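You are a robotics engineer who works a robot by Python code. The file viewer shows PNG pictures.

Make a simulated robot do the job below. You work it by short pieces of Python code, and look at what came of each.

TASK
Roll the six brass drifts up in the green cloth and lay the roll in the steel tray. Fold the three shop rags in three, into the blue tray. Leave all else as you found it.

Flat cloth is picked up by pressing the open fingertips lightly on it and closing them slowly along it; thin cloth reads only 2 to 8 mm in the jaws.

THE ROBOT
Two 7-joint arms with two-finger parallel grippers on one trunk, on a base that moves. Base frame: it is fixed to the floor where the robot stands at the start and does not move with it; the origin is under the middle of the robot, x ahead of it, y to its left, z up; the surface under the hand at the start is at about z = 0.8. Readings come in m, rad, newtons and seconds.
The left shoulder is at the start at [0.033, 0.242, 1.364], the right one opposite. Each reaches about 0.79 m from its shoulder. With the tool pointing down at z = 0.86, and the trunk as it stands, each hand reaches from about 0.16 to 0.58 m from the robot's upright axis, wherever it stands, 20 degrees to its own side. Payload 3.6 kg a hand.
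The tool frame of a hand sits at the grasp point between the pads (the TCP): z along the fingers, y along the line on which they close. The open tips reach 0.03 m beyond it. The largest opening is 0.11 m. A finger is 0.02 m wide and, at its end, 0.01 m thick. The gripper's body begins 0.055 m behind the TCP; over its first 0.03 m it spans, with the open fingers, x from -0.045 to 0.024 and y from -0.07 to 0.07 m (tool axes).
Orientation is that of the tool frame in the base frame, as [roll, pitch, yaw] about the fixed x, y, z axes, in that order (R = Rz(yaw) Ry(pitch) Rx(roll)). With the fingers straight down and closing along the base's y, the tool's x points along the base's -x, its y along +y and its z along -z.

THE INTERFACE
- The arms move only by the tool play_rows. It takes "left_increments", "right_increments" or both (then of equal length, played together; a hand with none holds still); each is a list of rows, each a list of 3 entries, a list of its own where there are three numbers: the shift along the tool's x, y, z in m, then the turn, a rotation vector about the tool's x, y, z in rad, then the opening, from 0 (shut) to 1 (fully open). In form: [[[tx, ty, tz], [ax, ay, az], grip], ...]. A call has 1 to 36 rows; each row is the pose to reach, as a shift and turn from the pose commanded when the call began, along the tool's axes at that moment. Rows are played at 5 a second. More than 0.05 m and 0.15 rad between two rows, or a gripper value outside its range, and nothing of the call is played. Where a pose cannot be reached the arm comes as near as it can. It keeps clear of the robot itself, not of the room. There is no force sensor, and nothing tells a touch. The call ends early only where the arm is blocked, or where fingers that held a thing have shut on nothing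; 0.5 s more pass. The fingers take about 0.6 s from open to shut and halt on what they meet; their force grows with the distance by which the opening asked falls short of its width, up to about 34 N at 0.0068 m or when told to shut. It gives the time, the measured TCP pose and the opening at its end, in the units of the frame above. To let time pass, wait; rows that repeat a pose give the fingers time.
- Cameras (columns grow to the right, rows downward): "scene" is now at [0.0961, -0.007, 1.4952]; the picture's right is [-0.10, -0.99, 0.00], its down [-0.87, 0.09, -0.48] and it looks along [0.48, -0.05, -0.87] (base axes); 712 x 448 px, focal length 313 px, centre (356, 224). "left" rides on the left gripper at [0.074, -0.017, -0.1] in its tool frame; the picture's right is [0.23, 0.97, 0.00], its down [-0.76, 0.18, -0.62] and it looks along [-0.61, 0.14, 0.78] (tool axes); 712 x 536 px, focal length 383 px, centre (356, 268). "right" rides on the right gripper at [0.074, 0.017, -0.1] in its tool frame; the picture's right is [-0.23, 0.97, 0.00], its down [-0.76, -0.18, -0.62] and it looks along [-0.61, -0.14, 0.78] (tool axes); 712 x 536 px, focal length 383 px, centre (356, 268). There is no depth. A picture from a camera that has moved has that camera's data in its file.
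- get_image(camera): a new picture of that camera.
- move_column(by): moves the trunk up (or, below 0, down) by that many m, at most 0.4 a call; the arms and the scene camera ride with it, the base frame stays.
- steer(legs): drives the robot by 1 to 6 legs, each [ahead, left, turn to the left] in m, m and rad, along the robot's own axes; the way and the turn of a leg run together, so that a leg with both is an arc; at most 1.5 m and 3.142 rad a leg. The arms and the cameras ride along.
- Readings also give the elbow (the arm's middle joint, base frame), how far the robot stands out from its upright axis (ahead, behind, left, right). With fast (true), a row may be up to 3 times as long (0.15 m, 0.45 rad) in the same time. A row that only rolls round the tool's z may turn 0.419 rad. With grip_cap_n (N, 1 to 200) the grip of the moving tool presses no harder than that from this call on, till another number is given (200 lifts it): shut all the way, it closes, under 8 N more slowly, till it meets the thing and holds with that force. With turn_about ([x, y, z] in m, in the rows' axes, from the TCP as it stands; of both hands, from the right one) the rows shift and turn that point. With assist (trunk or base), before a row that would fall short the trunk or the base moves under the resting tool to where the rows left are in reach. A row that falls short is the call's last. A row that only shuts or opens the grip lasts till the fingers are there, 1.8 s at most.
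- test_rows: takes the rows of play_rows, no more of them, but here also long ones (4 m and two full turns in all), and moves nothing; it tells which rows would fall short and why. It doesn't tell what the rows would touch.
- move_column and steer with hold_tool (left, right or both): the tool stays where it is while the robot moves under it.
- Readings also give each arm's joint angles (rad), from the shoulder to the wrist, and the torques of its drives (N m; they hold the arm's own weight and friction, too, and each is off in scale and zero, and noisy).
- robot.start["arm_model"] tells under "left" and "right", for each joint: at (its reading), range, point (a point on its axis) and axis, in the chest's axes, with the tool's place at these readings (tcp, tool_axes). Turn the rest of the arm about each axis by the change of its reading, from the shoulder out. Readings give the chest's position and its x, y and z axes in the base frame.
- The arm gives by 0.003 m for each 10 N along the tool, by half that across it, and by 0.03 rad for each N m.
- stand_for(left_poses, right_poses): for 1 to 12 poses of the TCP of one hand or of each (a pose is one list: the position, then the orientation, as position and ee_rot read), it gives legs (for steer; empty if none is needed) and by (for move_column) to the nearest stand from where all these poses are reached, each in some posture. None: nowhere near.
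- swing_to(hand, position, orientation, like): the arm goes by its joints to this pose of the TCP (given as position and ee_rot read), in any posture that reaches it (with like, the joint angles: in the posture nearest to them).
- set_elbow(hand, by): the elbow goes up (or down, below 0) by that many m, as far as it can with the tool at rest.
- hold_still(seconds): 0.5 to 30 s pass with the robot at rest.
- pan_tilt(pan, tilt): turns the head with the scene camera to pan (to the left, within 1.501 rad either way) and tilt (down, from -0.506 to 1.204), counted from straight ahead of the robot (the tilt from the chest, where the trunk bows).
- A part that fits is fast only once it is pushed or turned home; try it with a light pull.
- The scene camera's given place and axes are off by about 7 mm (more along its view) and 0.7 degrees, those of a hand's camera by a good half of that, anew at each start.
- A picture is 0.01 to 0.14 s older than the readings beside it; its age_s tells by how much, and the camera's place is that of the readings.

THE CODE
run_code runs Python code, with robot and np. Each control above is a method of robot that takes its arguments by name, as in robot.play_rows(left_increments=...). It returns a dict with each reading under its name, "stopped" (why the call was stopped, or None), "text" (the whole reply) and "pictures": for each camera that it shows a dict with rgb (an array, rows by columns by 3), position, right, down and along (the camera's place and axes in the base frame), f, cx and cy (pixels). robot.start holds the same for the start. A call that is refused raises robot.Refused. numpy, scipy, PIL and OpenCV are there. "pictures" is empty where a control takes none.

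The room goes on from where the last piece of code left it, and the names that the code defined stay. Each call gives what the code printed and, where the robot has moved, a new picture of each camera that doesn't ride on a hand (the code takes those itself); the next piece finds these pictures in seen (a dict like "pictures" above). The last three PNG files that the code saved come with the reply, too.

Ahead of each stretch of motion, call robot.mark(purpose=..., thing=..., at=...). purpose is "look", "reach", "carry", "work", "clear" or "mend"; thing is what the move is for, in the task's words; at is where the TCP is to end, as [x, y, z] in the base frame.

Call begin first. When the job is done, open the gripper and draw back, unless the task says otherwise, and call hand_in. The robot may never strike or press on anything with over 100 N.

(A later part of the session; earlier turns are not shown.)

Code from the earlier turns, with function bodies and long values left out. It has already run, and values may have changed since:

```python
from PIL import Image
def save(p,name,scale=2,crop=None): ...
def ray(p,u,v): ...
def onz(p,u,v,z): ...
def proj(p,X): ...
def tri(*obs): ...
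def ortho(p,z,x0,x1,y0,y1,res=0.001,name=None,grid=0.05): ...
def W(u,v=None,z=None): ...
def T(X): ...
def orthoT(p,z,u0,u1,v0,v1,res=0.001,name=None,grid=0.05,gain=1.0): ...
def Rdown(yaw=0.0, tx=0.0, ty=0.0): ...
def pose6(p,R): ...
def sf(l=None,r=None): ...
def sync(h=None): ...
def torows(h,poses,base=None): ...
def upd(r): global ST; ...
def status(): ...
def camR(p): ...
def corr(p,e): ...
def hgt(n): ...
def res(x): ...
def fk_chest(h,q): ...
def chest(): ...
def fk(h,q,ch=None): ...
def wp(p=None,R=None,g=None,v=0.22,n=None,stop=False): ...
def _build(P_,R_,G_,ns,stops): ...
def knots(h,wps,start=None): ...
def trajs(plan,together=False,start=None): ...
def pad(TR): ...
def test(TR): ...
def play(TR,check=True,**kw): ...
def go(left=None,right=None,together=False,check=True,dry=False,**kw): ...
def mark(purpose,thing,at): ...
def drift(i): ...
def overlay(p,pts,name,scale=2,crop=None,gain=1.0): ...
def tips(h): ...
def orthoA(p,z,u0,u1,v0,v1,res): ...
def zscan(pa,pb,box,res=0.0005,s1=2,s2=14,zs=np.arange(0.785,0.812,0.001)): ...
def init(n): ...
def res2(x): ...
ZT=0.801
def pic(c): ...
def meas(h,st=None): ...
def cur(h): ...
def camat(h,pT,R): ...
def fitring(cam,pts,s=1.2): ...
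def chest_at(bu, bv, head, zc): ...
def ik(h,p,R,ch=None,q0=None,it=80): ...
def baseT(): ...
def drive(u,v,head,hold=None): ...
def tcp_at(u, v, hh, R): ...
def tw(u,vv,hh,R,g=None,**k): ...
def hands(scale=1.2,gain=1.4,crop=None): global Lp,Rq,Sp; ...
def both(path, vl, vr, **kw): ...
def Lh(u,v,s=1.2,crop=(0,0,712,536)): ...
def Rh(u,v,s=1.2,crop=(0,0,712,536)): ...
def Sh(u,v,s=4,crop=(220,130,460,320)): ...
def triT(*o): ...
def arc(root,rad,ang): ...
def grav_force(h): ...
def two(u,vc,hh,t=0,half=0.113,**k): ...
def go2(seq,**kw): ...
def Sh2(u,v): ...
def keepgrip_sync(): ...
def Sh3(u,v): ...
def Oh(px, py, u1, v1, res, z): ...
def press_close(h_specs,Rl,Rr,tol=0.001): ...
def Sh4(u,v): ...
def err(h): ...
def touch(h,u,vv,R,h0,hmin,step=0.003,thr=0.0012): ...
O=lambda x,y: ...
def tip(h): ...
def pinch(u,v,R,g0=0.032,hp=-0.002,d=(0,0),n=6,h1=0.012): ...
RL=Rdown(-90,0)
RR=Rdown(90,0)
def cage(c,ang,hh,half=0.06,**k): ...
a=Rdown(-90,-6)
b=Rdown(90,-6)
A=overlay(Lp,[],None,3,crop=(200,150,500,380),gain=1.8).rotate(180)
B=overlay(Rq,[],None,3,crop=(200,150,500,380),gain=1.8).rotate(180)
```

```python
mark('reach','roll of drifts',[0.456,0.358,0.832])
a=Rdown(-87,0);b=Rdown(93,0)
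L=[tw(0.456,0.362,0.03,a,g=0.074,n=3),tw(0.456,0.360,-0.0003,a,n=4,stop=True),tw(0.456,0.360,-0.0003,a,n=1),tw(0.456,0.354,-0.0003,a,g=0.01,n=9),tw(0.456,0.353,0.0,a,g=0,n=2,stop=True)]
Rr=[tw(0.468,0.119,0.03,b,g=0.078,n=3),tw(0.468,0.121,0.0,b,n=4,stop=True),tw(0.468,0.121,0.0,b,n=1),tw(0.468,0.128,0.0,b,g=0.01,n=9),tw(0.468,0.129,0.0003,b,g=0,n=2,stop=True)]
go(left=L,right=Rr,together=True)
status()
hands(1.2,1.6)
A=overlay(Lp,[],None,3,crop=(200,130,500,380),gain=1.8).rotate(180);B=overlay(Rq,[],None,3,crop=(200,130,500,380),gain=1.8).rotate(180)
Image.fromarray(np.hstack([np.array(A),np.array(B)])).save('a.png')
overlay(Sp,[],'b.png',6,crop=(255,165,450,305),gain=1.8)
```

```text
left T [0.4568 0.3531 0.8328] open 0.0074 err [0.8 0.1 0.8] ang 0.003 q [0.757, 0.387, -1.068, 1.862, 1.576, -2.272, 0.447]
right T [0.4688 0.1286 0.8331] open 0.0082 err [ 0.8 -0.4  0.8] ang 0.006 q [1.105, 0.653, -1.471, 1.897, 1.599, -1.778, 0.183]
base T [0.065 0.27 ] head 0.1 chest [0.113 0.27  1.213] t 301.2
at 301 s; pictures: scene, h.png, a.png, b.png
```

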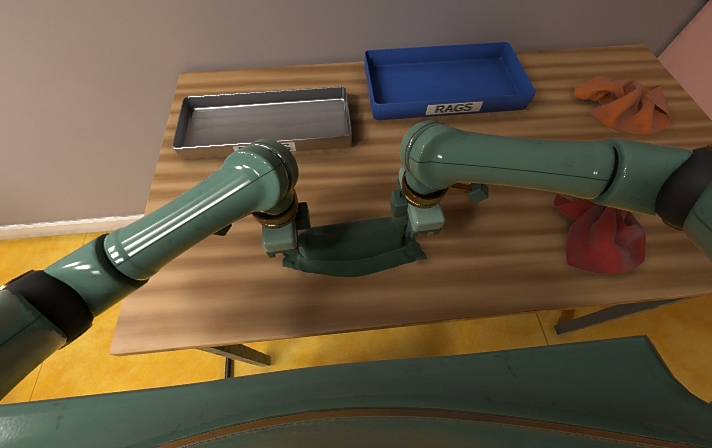

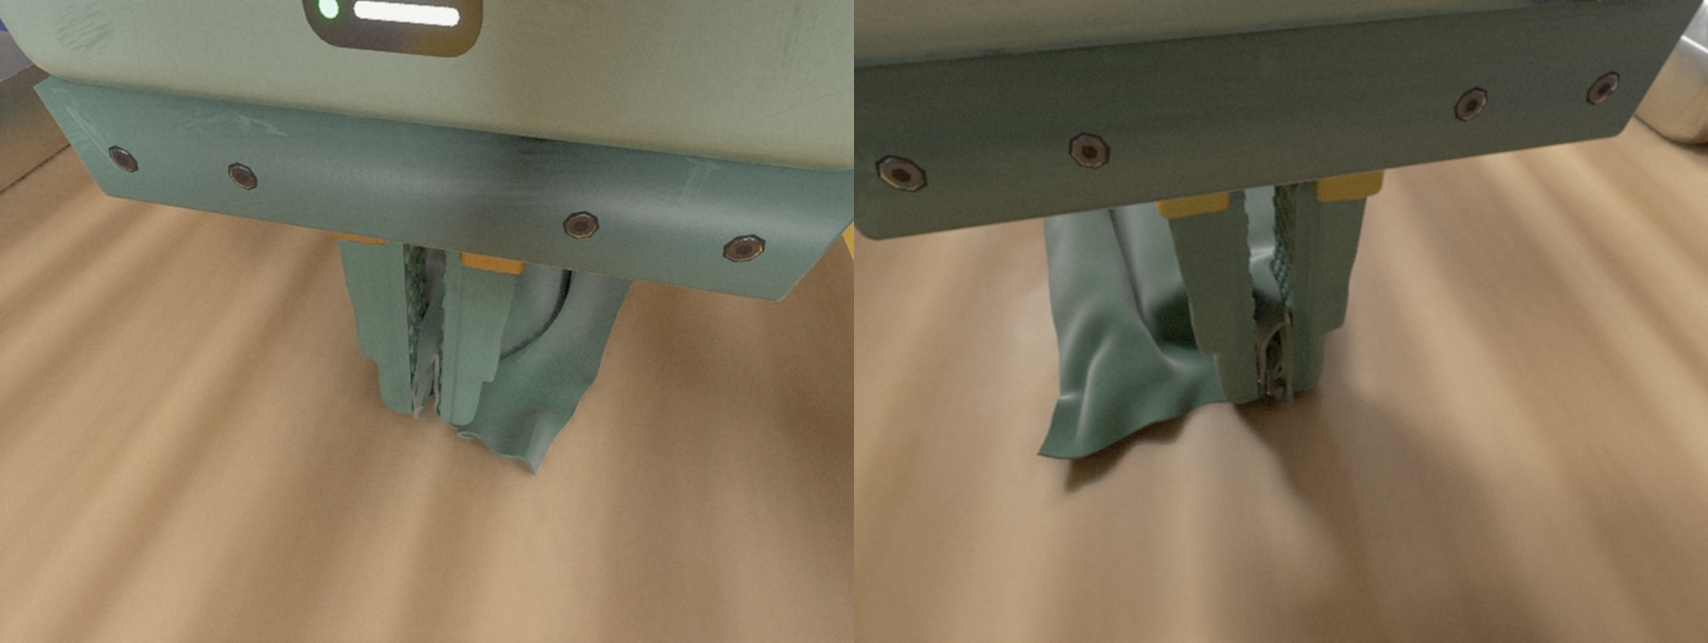

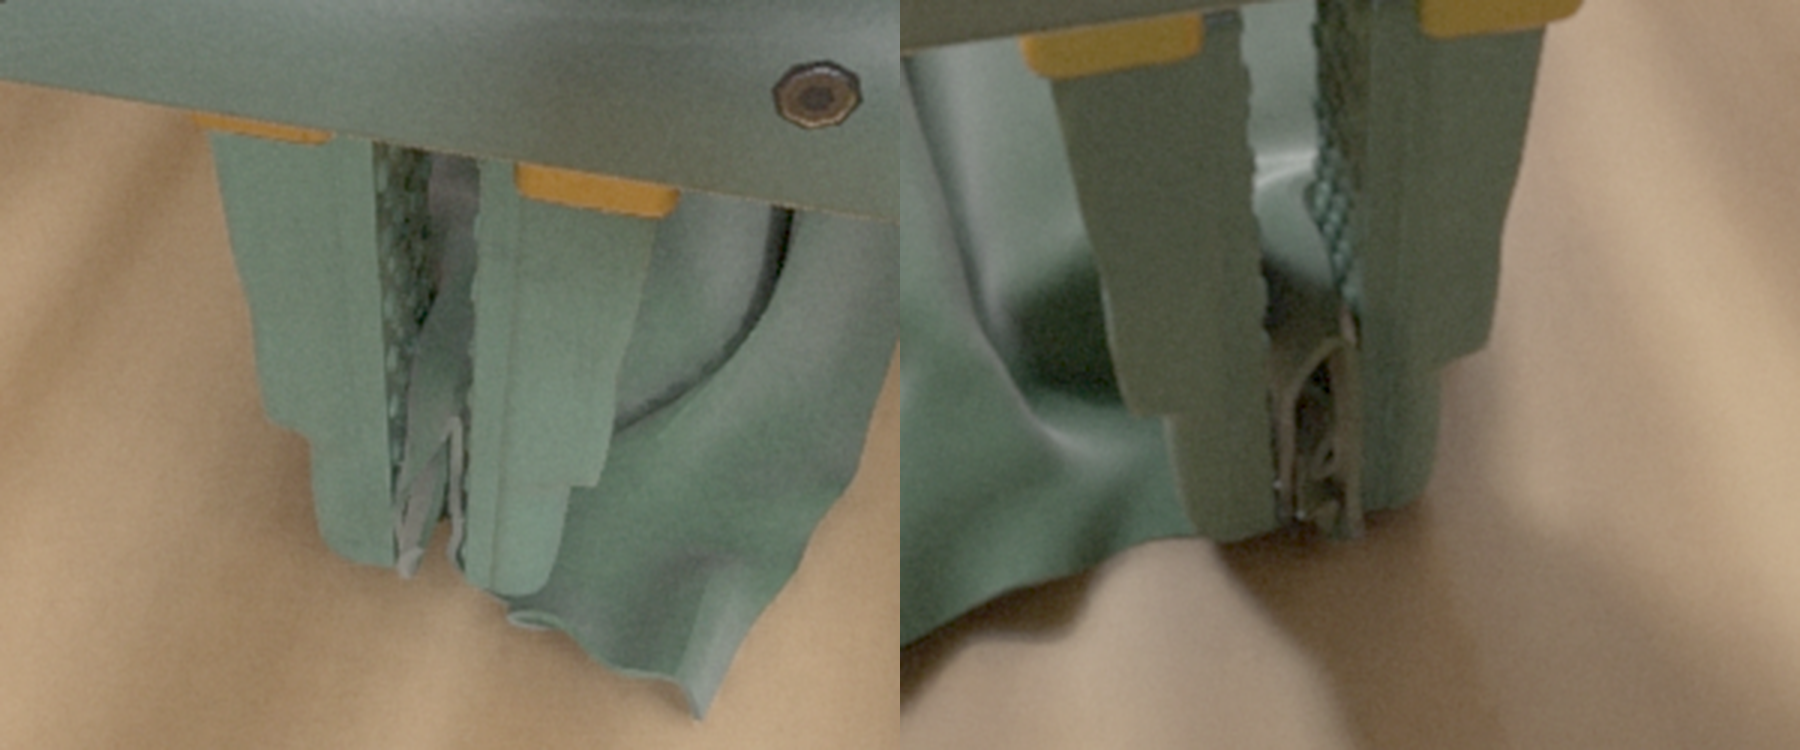

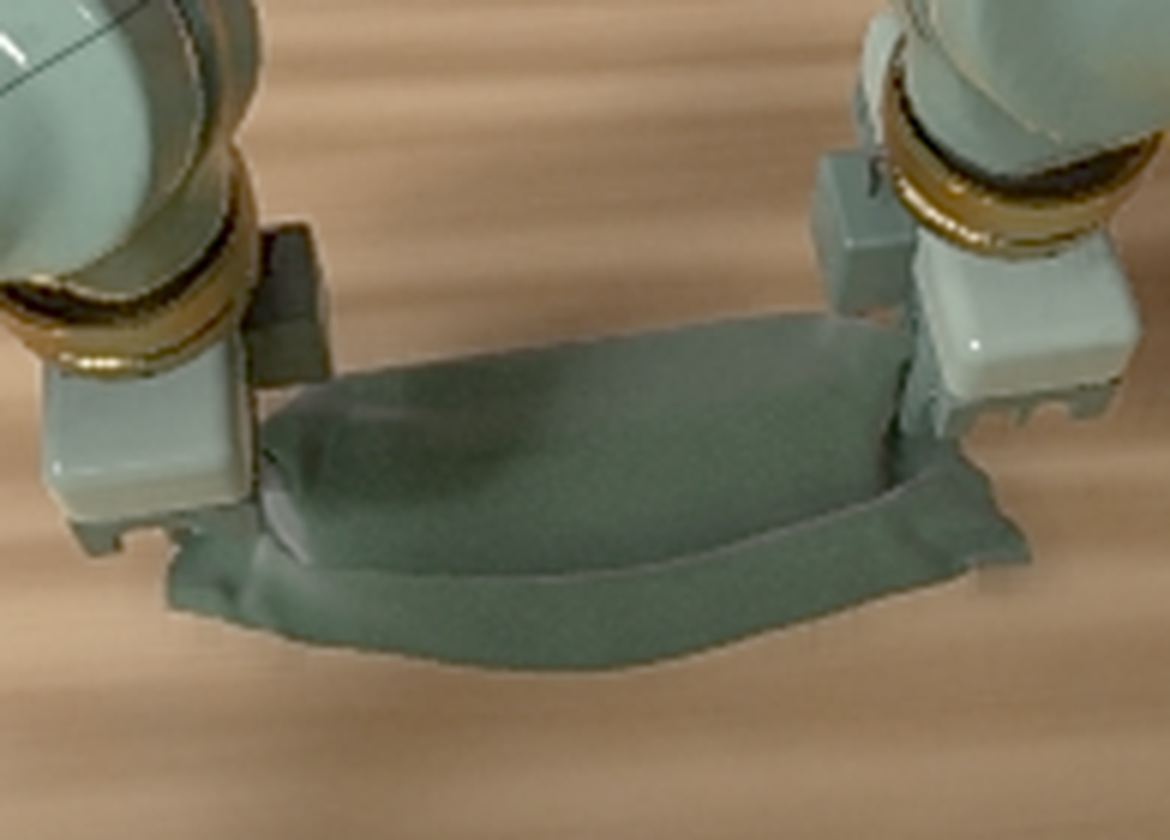

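```python
mark('carry','roll of drifts',[0.46,0.35,0.885])
go(left=[tw(0.457,0.351,0.015,a,n=3),tw(0.461,0.350,0.055,a,n=5)],right=[tw(0.468,0.131,0.015,b,n=3),tw(0.469,0.132,0.055,b,n=5)],together=True)
status()
hands(1.2,1.6)
overlay(Sp,[],'b.png',6,crop=(255,155,450,305),gain=1.8)
```

```text
left T [0.4616 0.3496 0.8868] open 0.0066 err [ 0.6 -0.4 -0.2] ang 0.004 q [0.911, 0.403, -1.105, 1.939, 1.824, -2.396, 0.644]
right T [0.4702 0.132  0.8867] open 0.007 err [ 1.2 -0.  -0.3] ang 0.008 q [1.23, 0.672, -1.468, 1.99, 1.763, -1.876, 0.288]
base T [0.065 0.27 ] head 0.1 chest [0.114 0.27  1.213] t 303.4
at 304 s; pictures: scene, h.png, b.png
```

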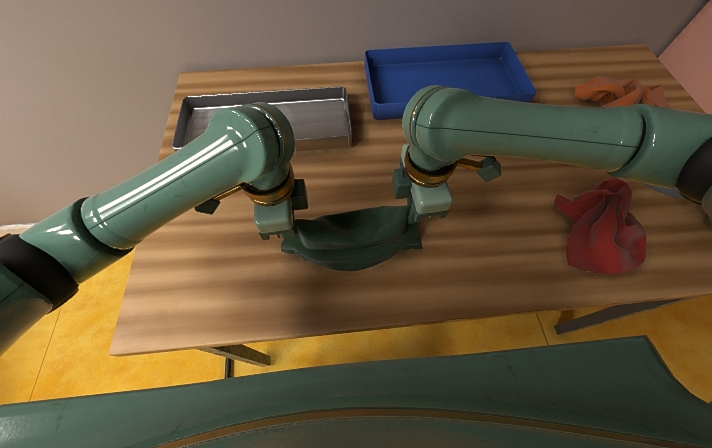

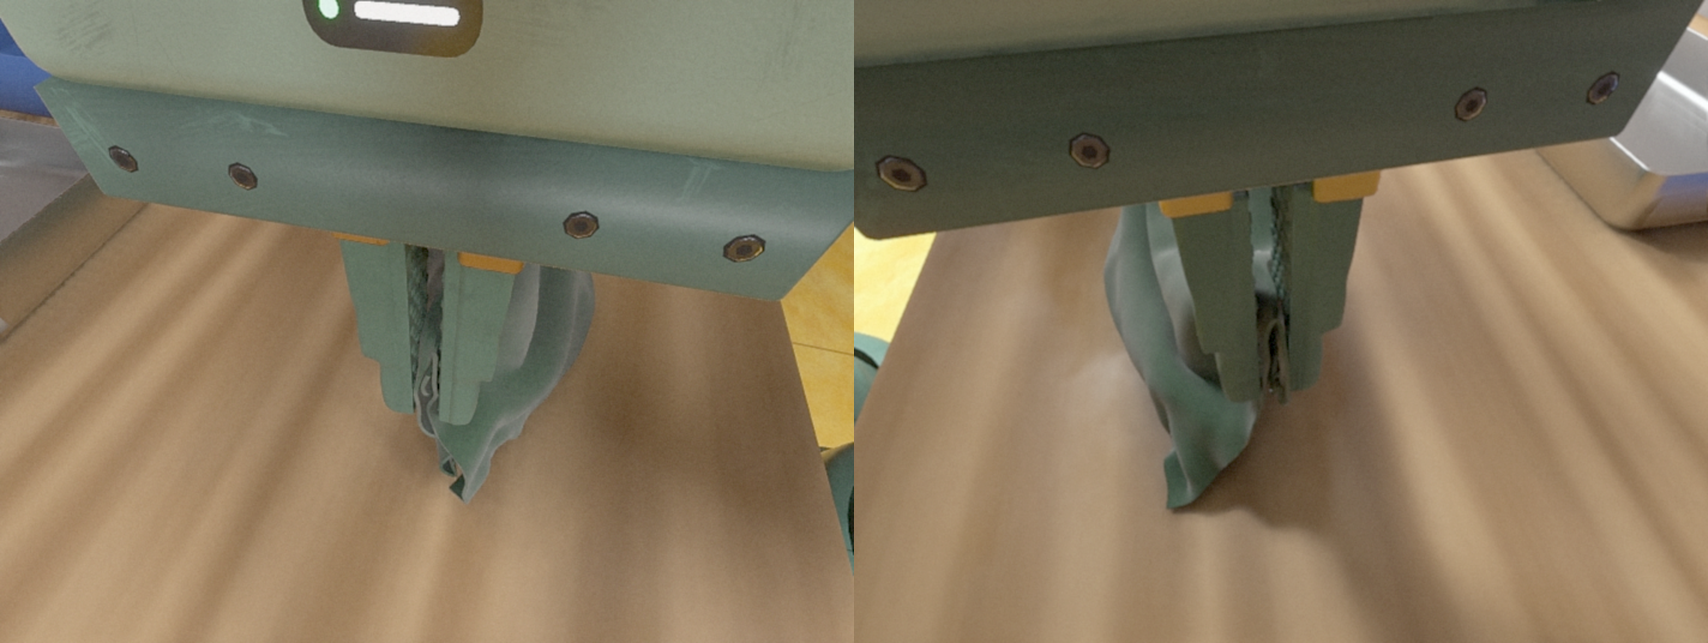

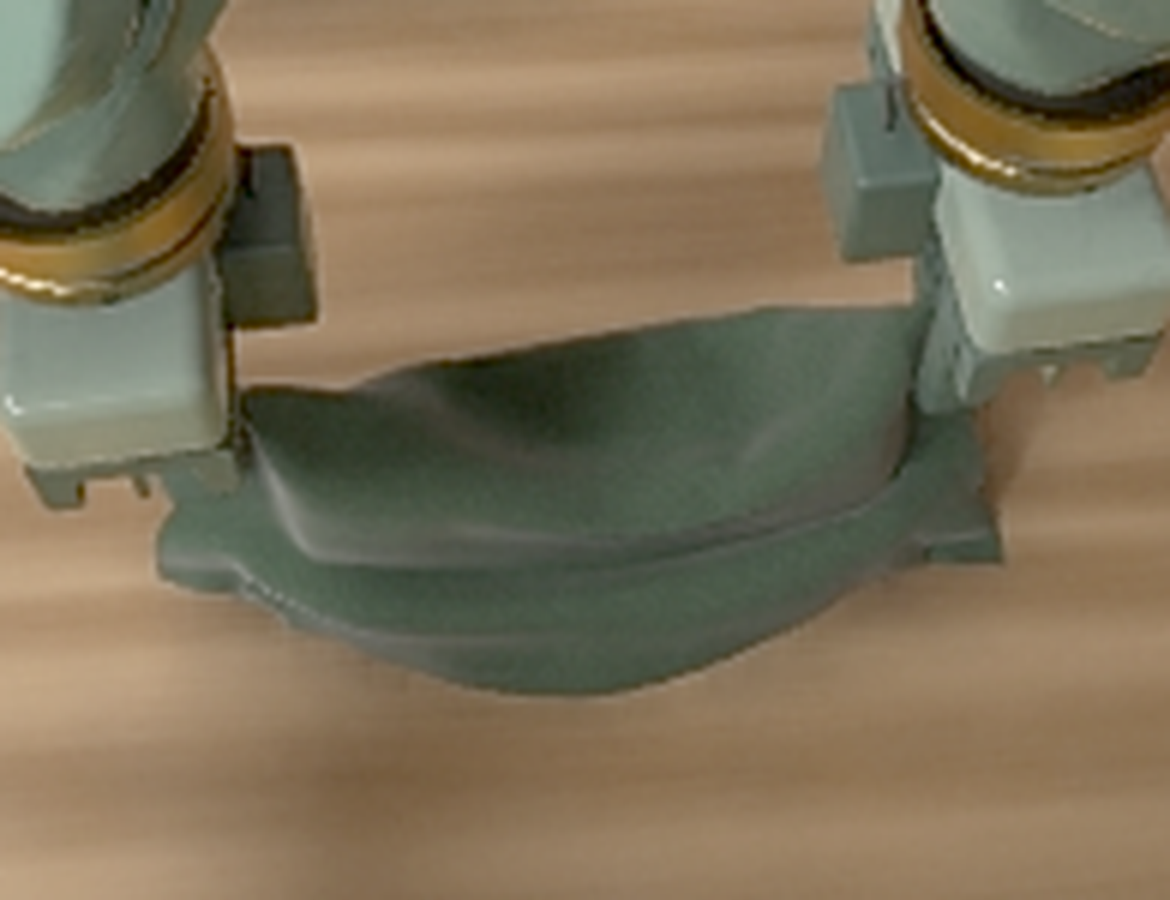

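```python
mark('carry','roll of drifts',[0.50,0.37,0.945])
go(left=[tw(0.468,0.352,0.085,a,n=3),tw(0.50,0.368,0.118,Rdown(-89,-4),n=5)],right=[tw(0.474,0.134,0.085,b,n=3),tw(0.502,0.150,0.118,Rdown(91,-4),n=5)],together=True)
status()
hands(1.2,1.6)
overlay(Sp,[],'b.png',6,crop=(245,125,440,285),gain=1.8)
```

```text
left T [0.4985 0.3674 0.95  ] open 0.0066 err [ 0.6 -0.6  0.1] ang 0.004 q [1.077, 0.45, -1.073, 1.953, 1.977, -2.452, 0.642]
right T [0.5003 0.15   0.9503] open 0.0066 err [0.4 0.  0.4] ang 0.002 q [1.396, 0.618, -1.452, 1.977, 1.89, -1.951, 0.386]
base T [0.065 0.27 ] head 0.1 chest [0.113 0.27  1.213] t 305.6
at 306 s; pictures: scene, h.png, b.png
```

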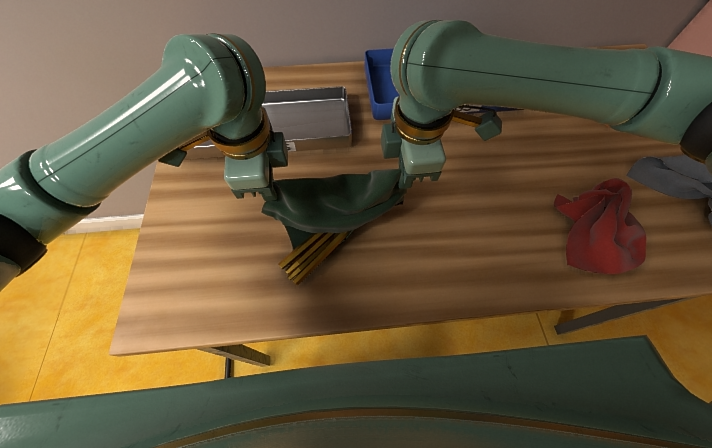

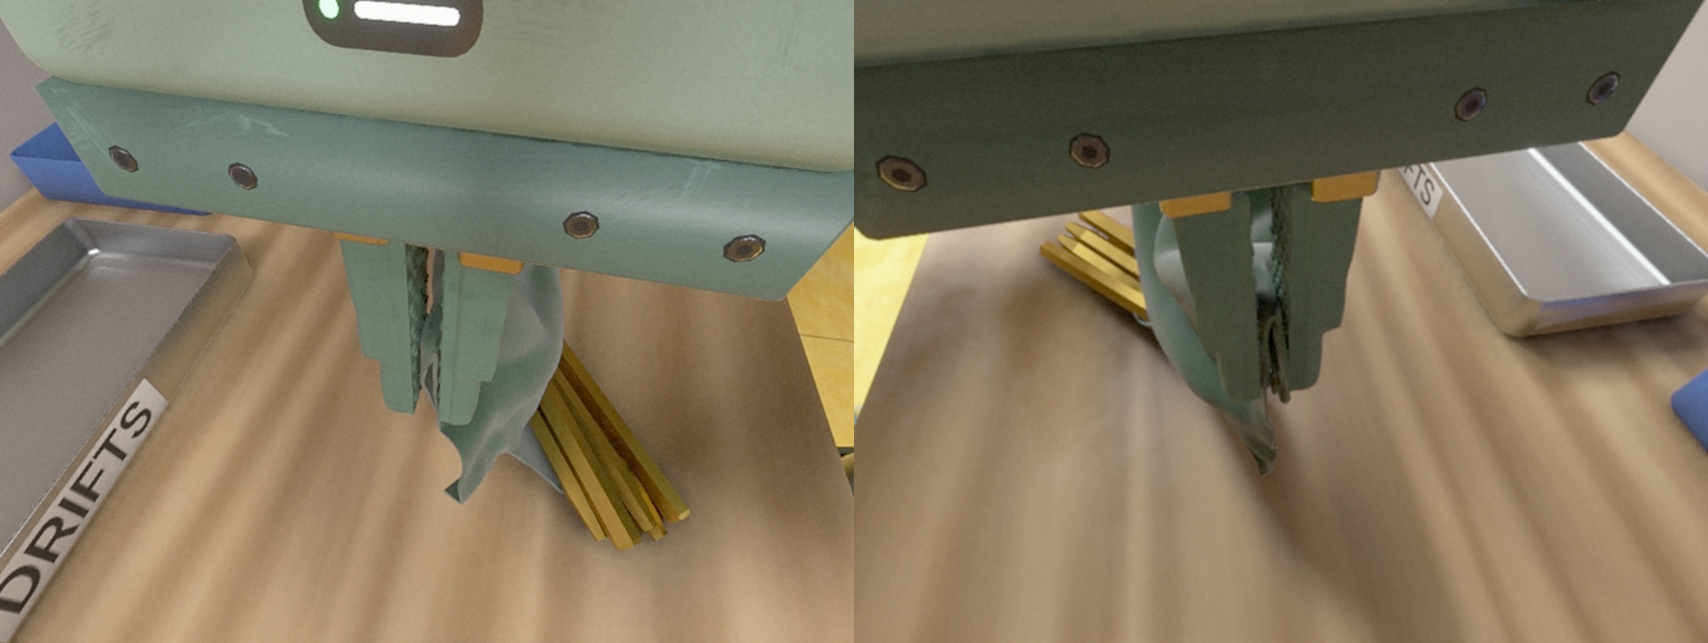

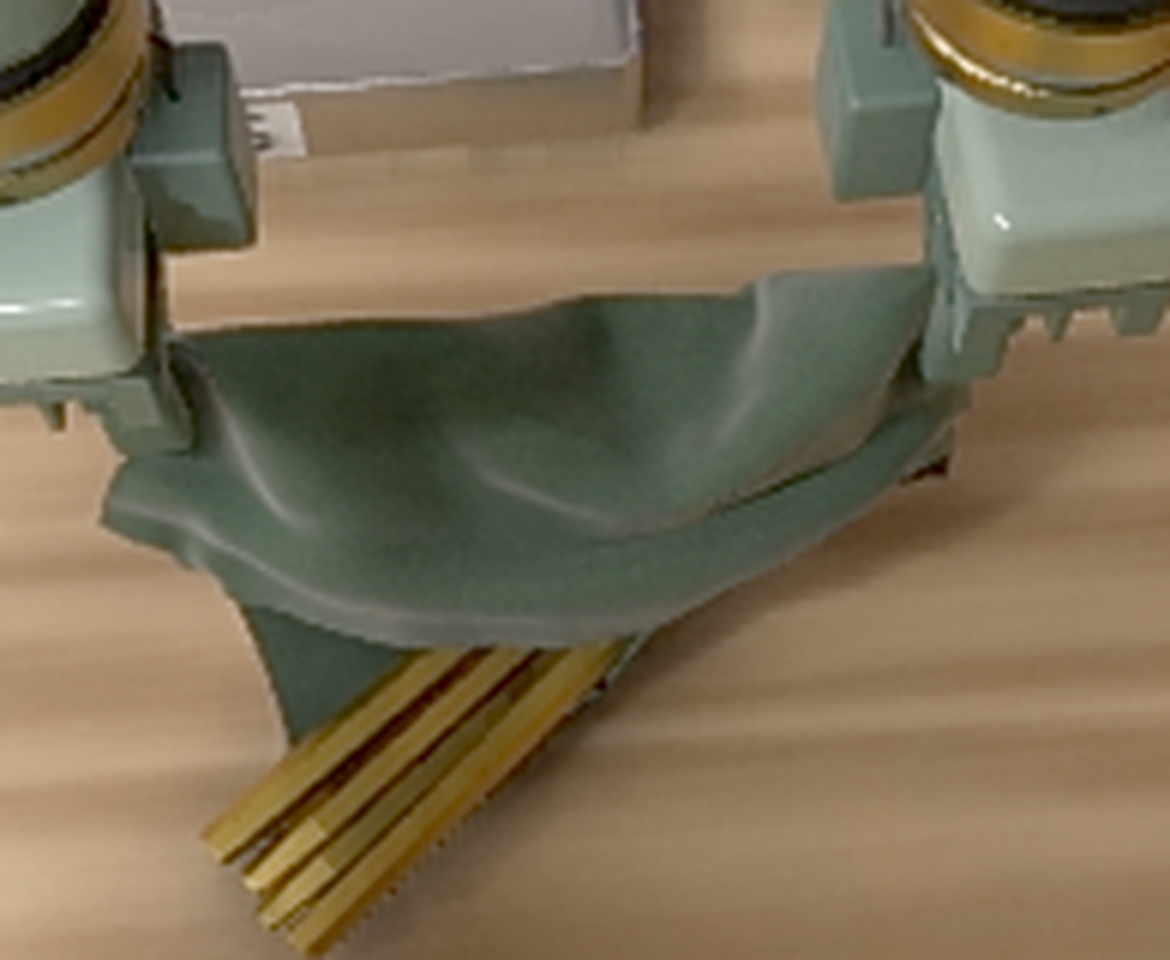

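```python
orthoT(Sp,ZT+0.006,0.30,0.66,0.03,0.45,0.0004,'o.png',gain=1.8)
print(triT(Lh(683,517),Sh(315,945,6,(245,125,440,285))))
print(triT(Lh(600,540),Sh(210,845,6,(245,125,440,285))))
print(triT(Lh(683,517),Rh(1045,250)))
print(triT(Rh(1140,313),Sh(600,665,6,(245,125,440,285))))
overlay(Lp,[],None,4,crop=(110,60,400,340),gain=1.8).rotate(180).save('a.png')
overlay(Rq,[],None,4,crop=(300,110,600,390),gain=1.8).rotate(180).save('b.png')
```

```text
(array([0.3849, 0.3458, 0.0015]), [0.8, 0.2])
(array([0.4217, 0.372 , 0.0059]), [9.0, 2.2])
(array([0.3849, 0.3479, 0.0067]), [2.8, 1.9])
(array([0.4526, 0.2541, 0.0348]), [0.1, 0.1])
at 306 s; pictures: o.png, a.png, b.png
```

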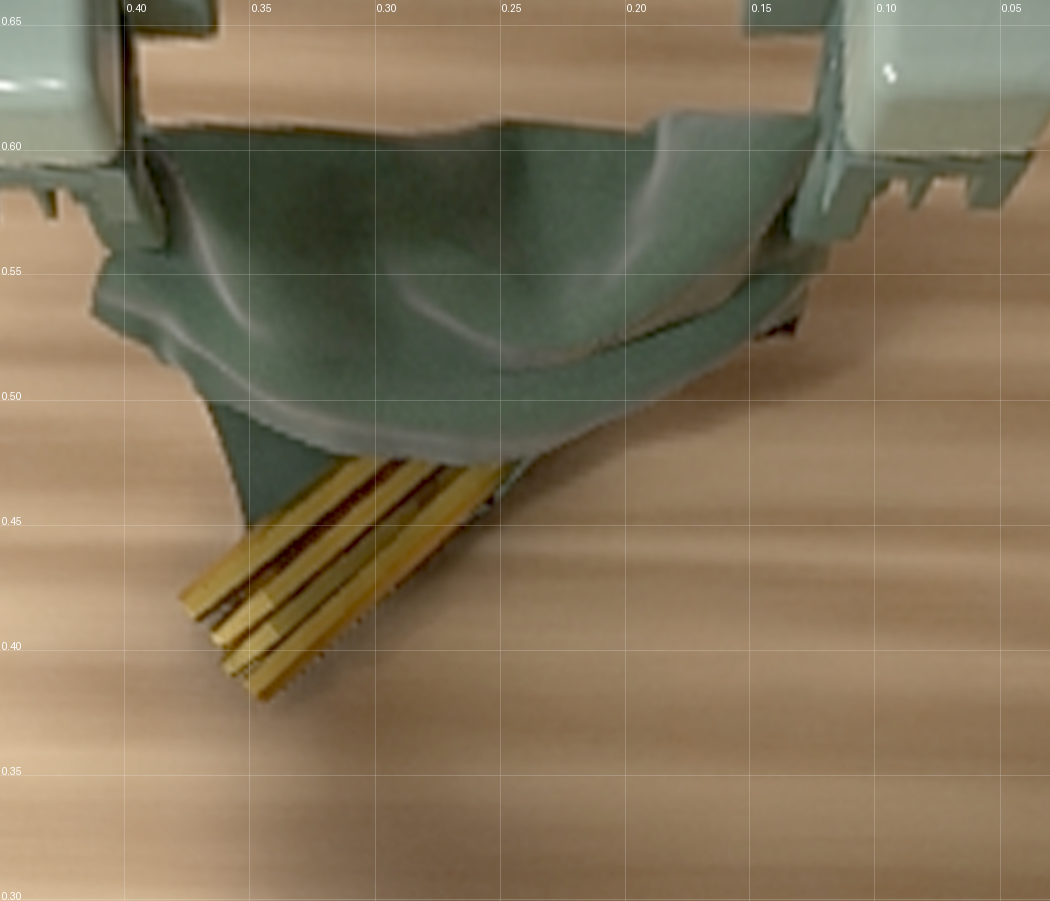

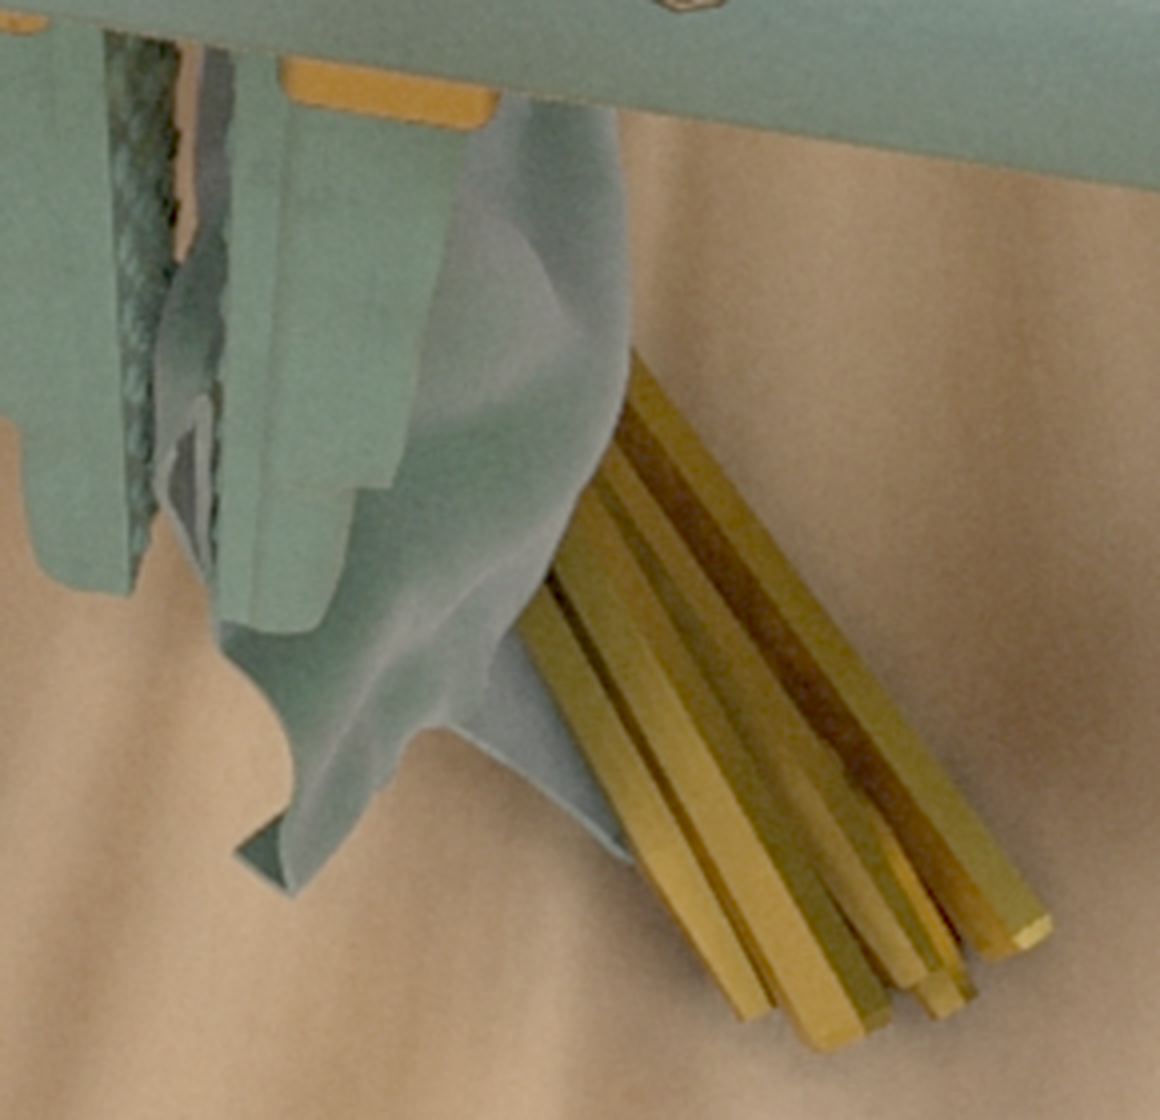

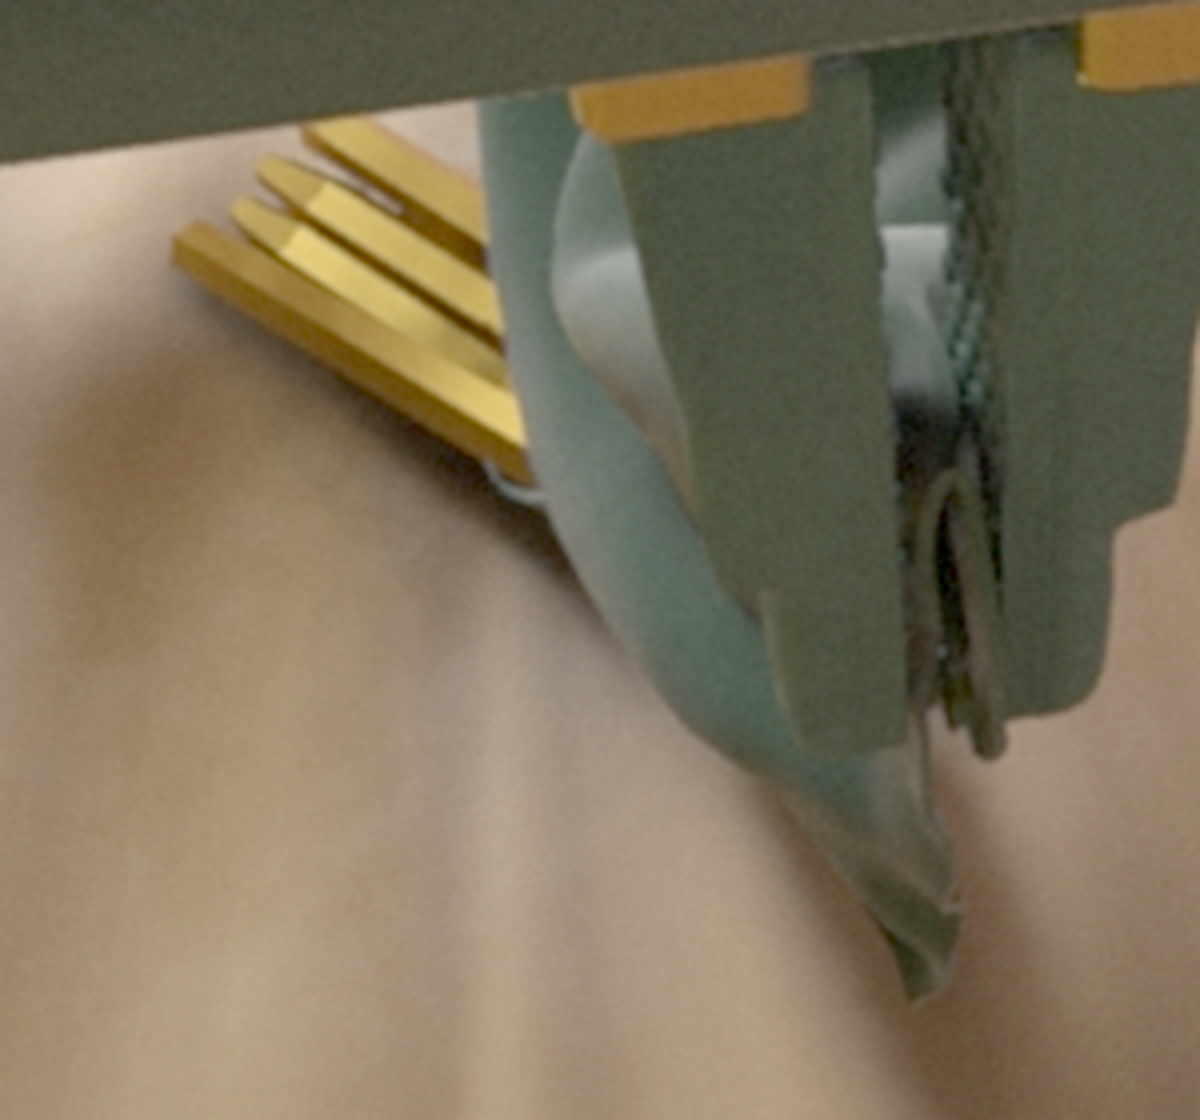

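```python
mark('mend','green cloth',[0.56,0.27,0.915])
a=Rdown(-90,-4);b=Rdown(90,-4)
go(left=[tw(0.512,0.352,0.10,a,n=4),tw(0.565,0.272,0.085,a,n=9)],right=[tw(0.514,0.134,0.10,b,n=4),tw(0.567,0.054,0.085,b,n=9)],together=True)
status()
hands(1.2,1.6)
overlay(Sp,[],'b.png',5,crop=(245,125,490,305),gain=1.8)
```

```text
left T [0.564  0.2723 0.9175] open 0.0066 err [1.1 0.3 0.6] ang 0.006 q [1.052, 0.059, -0.995, 1.436, 1.648, -2.37, 0.349]
right T [0.5656 0.0537 0.9174] open 0.0066 err [ 0.7 -0.3  0.5] ang 0.005 q [1.267, 0.763, -1.318, 1.738, 1.794, -1.857, -0.044]
base T [0.065 0.27 ] head 0.1 chest [0.113 0.27  1.213] t 309.3
at 309 s; pictures: scene, h.png, b.png
```

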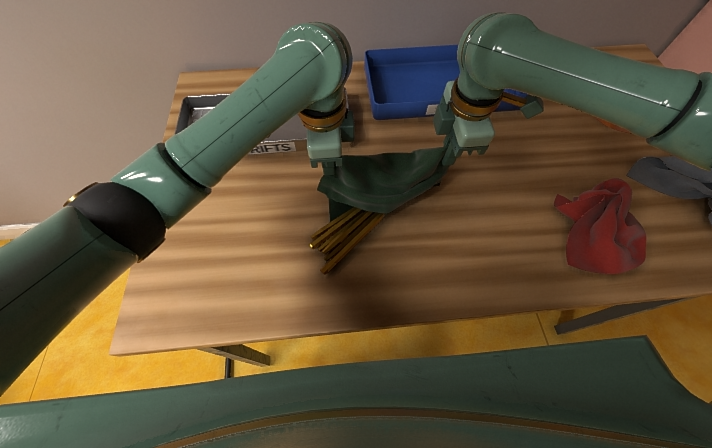

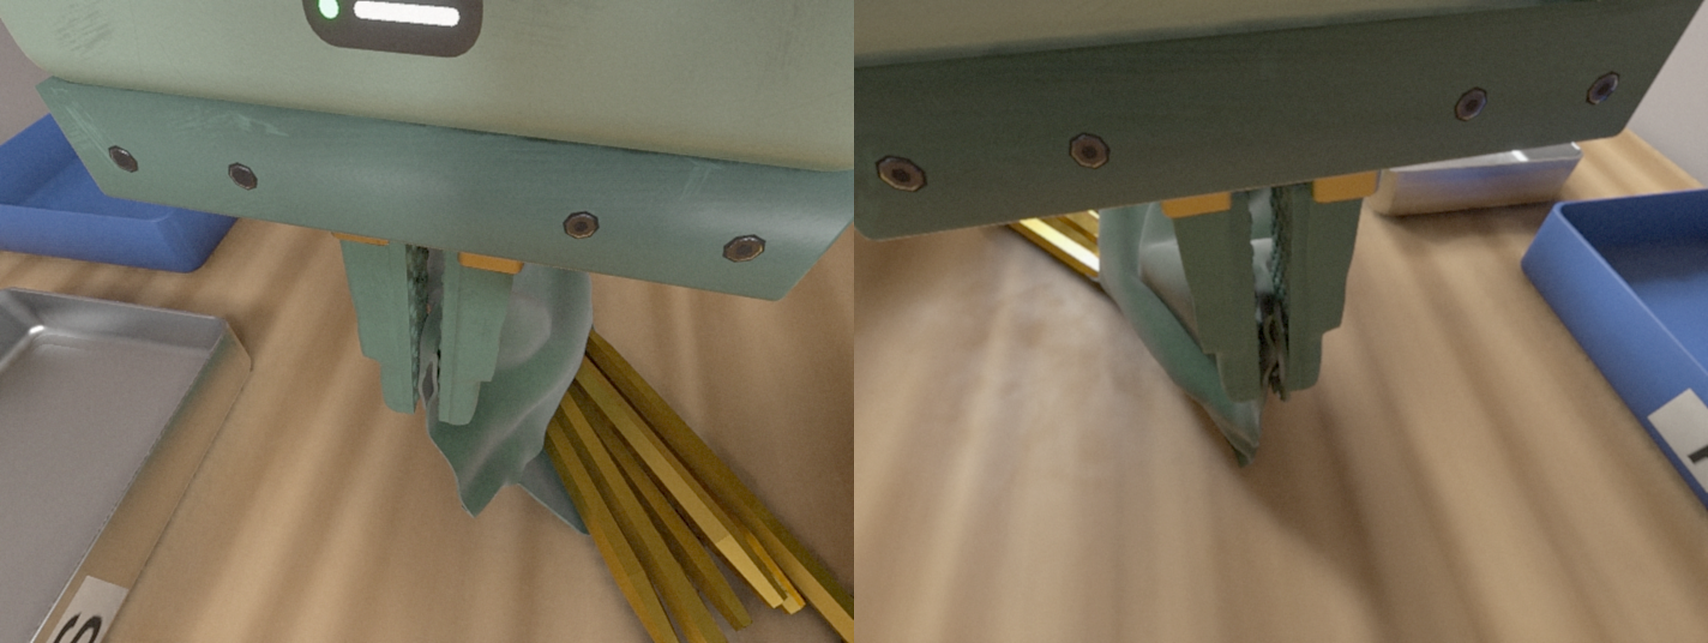

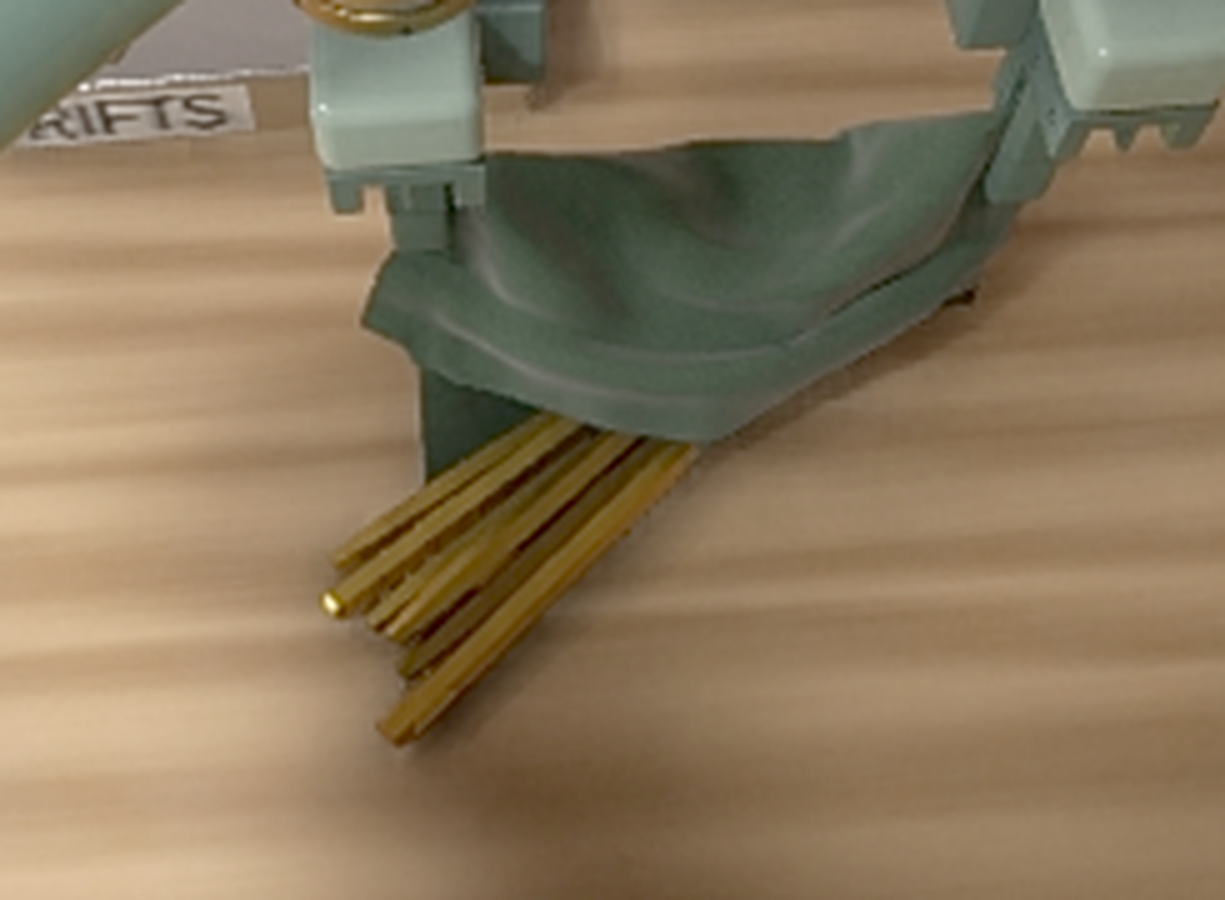

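```python
mark('mend','green cloth',[0.60,0.28,0.845])
a=Rdown(-90,-6);b=Rdown(90,-6)
go(left=[tw(0.575,0.276,0.05,a,n=3),tw(0.607,0.276,0.012,a,n=4,stop=True),tw(0.609,0.276,0.012,a,g=0.03,n=2),tw(0.609,0.285,0.05,a,n=2),tw(0.57,0.35,0.07,RL,g=0.04)],
   right=[tw(0.573,0.058,0.05,b,n=3),tw(0.603,0.058,0.012,b,n=4,stop=True),tw(0.605,0.058,0.012,b,g=0.03,n=2),tw(0.605,0.05,0.05,b,n=2),tw(0.56,0.0,0.07,RR,g=0.04)],together=True)
hands(1.2,1.6)
orthoT(Sp,ZT+0.004,0.36,0.68,-0.03,0.39,0.0004,'o.png',gain=1.8)
```

```text
at 312 s; pictures: scene, h.png, o.png
```

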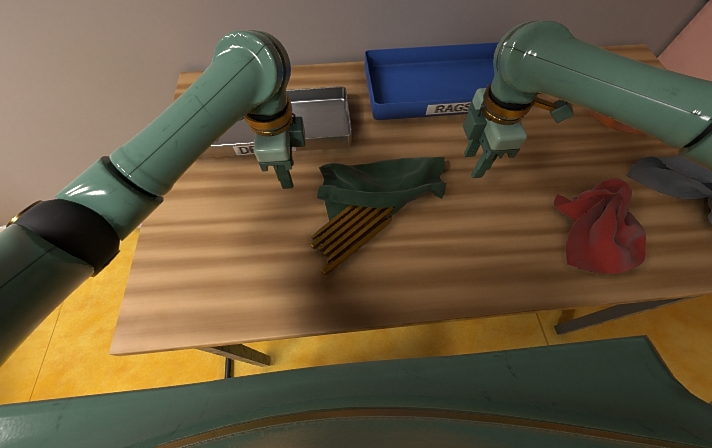

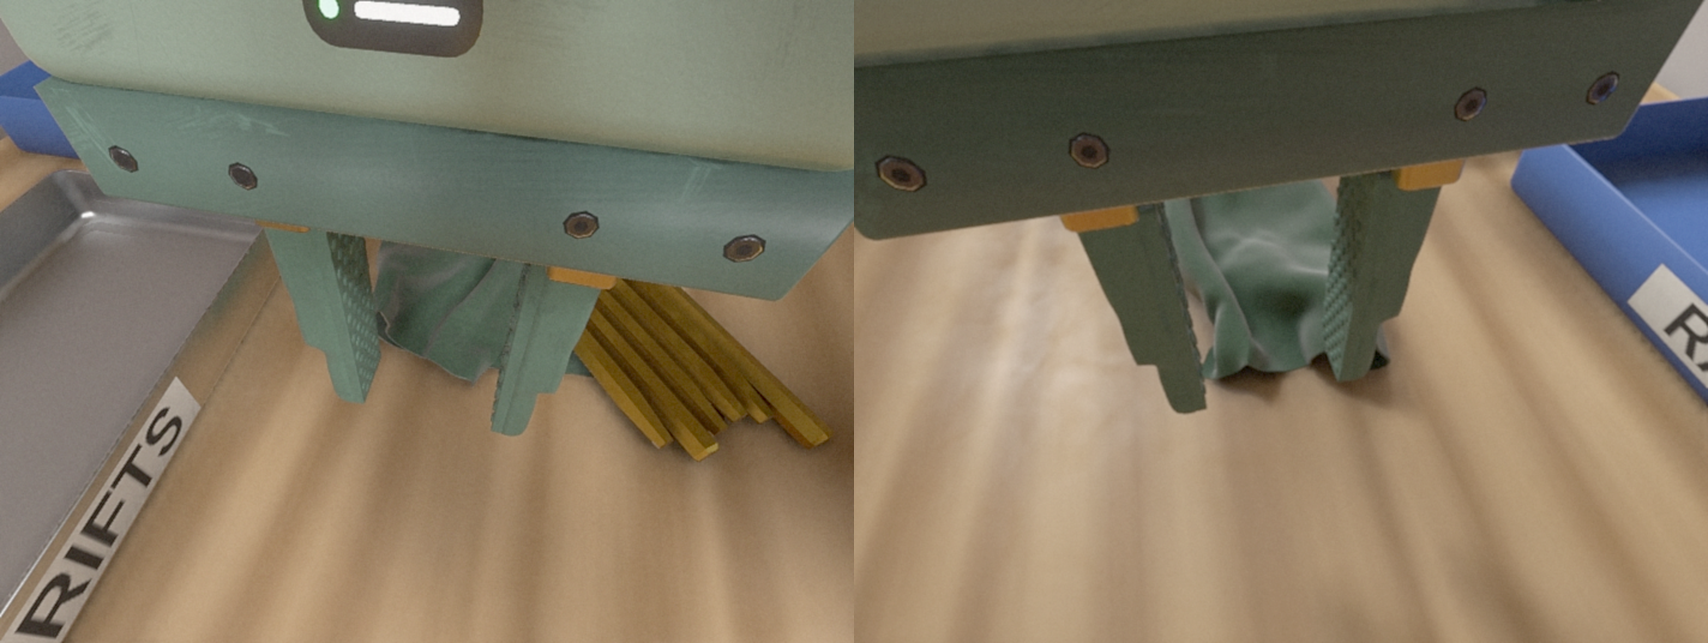

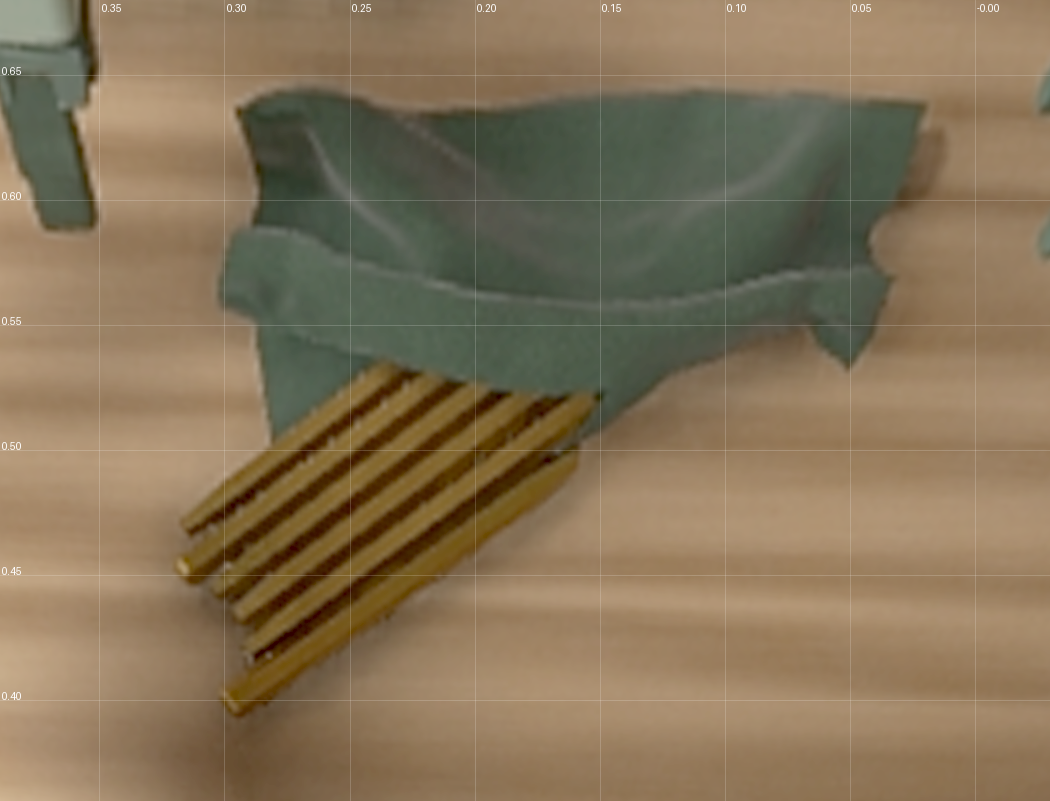

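```python
mark('mend','green cloth corners',[0.565,0.315,0.87])
go(left=[tw(0.566,0.318,0.04,RL,g=0.055,n=3)],right=[tw(0.55,0.028,0.04,RR,g=0.055,n=3)],together=True)
hands(1.2,1.6)
A=overlay(Lp,[],None,3,crop=(200,150,500,380),gain=1.8).rotate(180);B=overlay(Rq,[],None,3,crop=(200,150,500,380),gain=1.8).rotate(180)
Image.fromarray(np.hstack([np.array(A),np.array(B)])).save('a.png')
a=orthoT(Lp,ZT+0.003,0.50,0.64,0.23,0.33,0.0002,None,gain=1.6,grid=0.02); b=orthoT(Rq,ZT+0.003,0.50,0.64,0.01,0.11,0.0002,None,gain=1.6,grid=0.02)
Image.fromarray(np.hstack([np.array(a),np.array(b)])).save('o.png')
```

```text
at 313 s; pictures: scene, h.png, a.png, o.png
```

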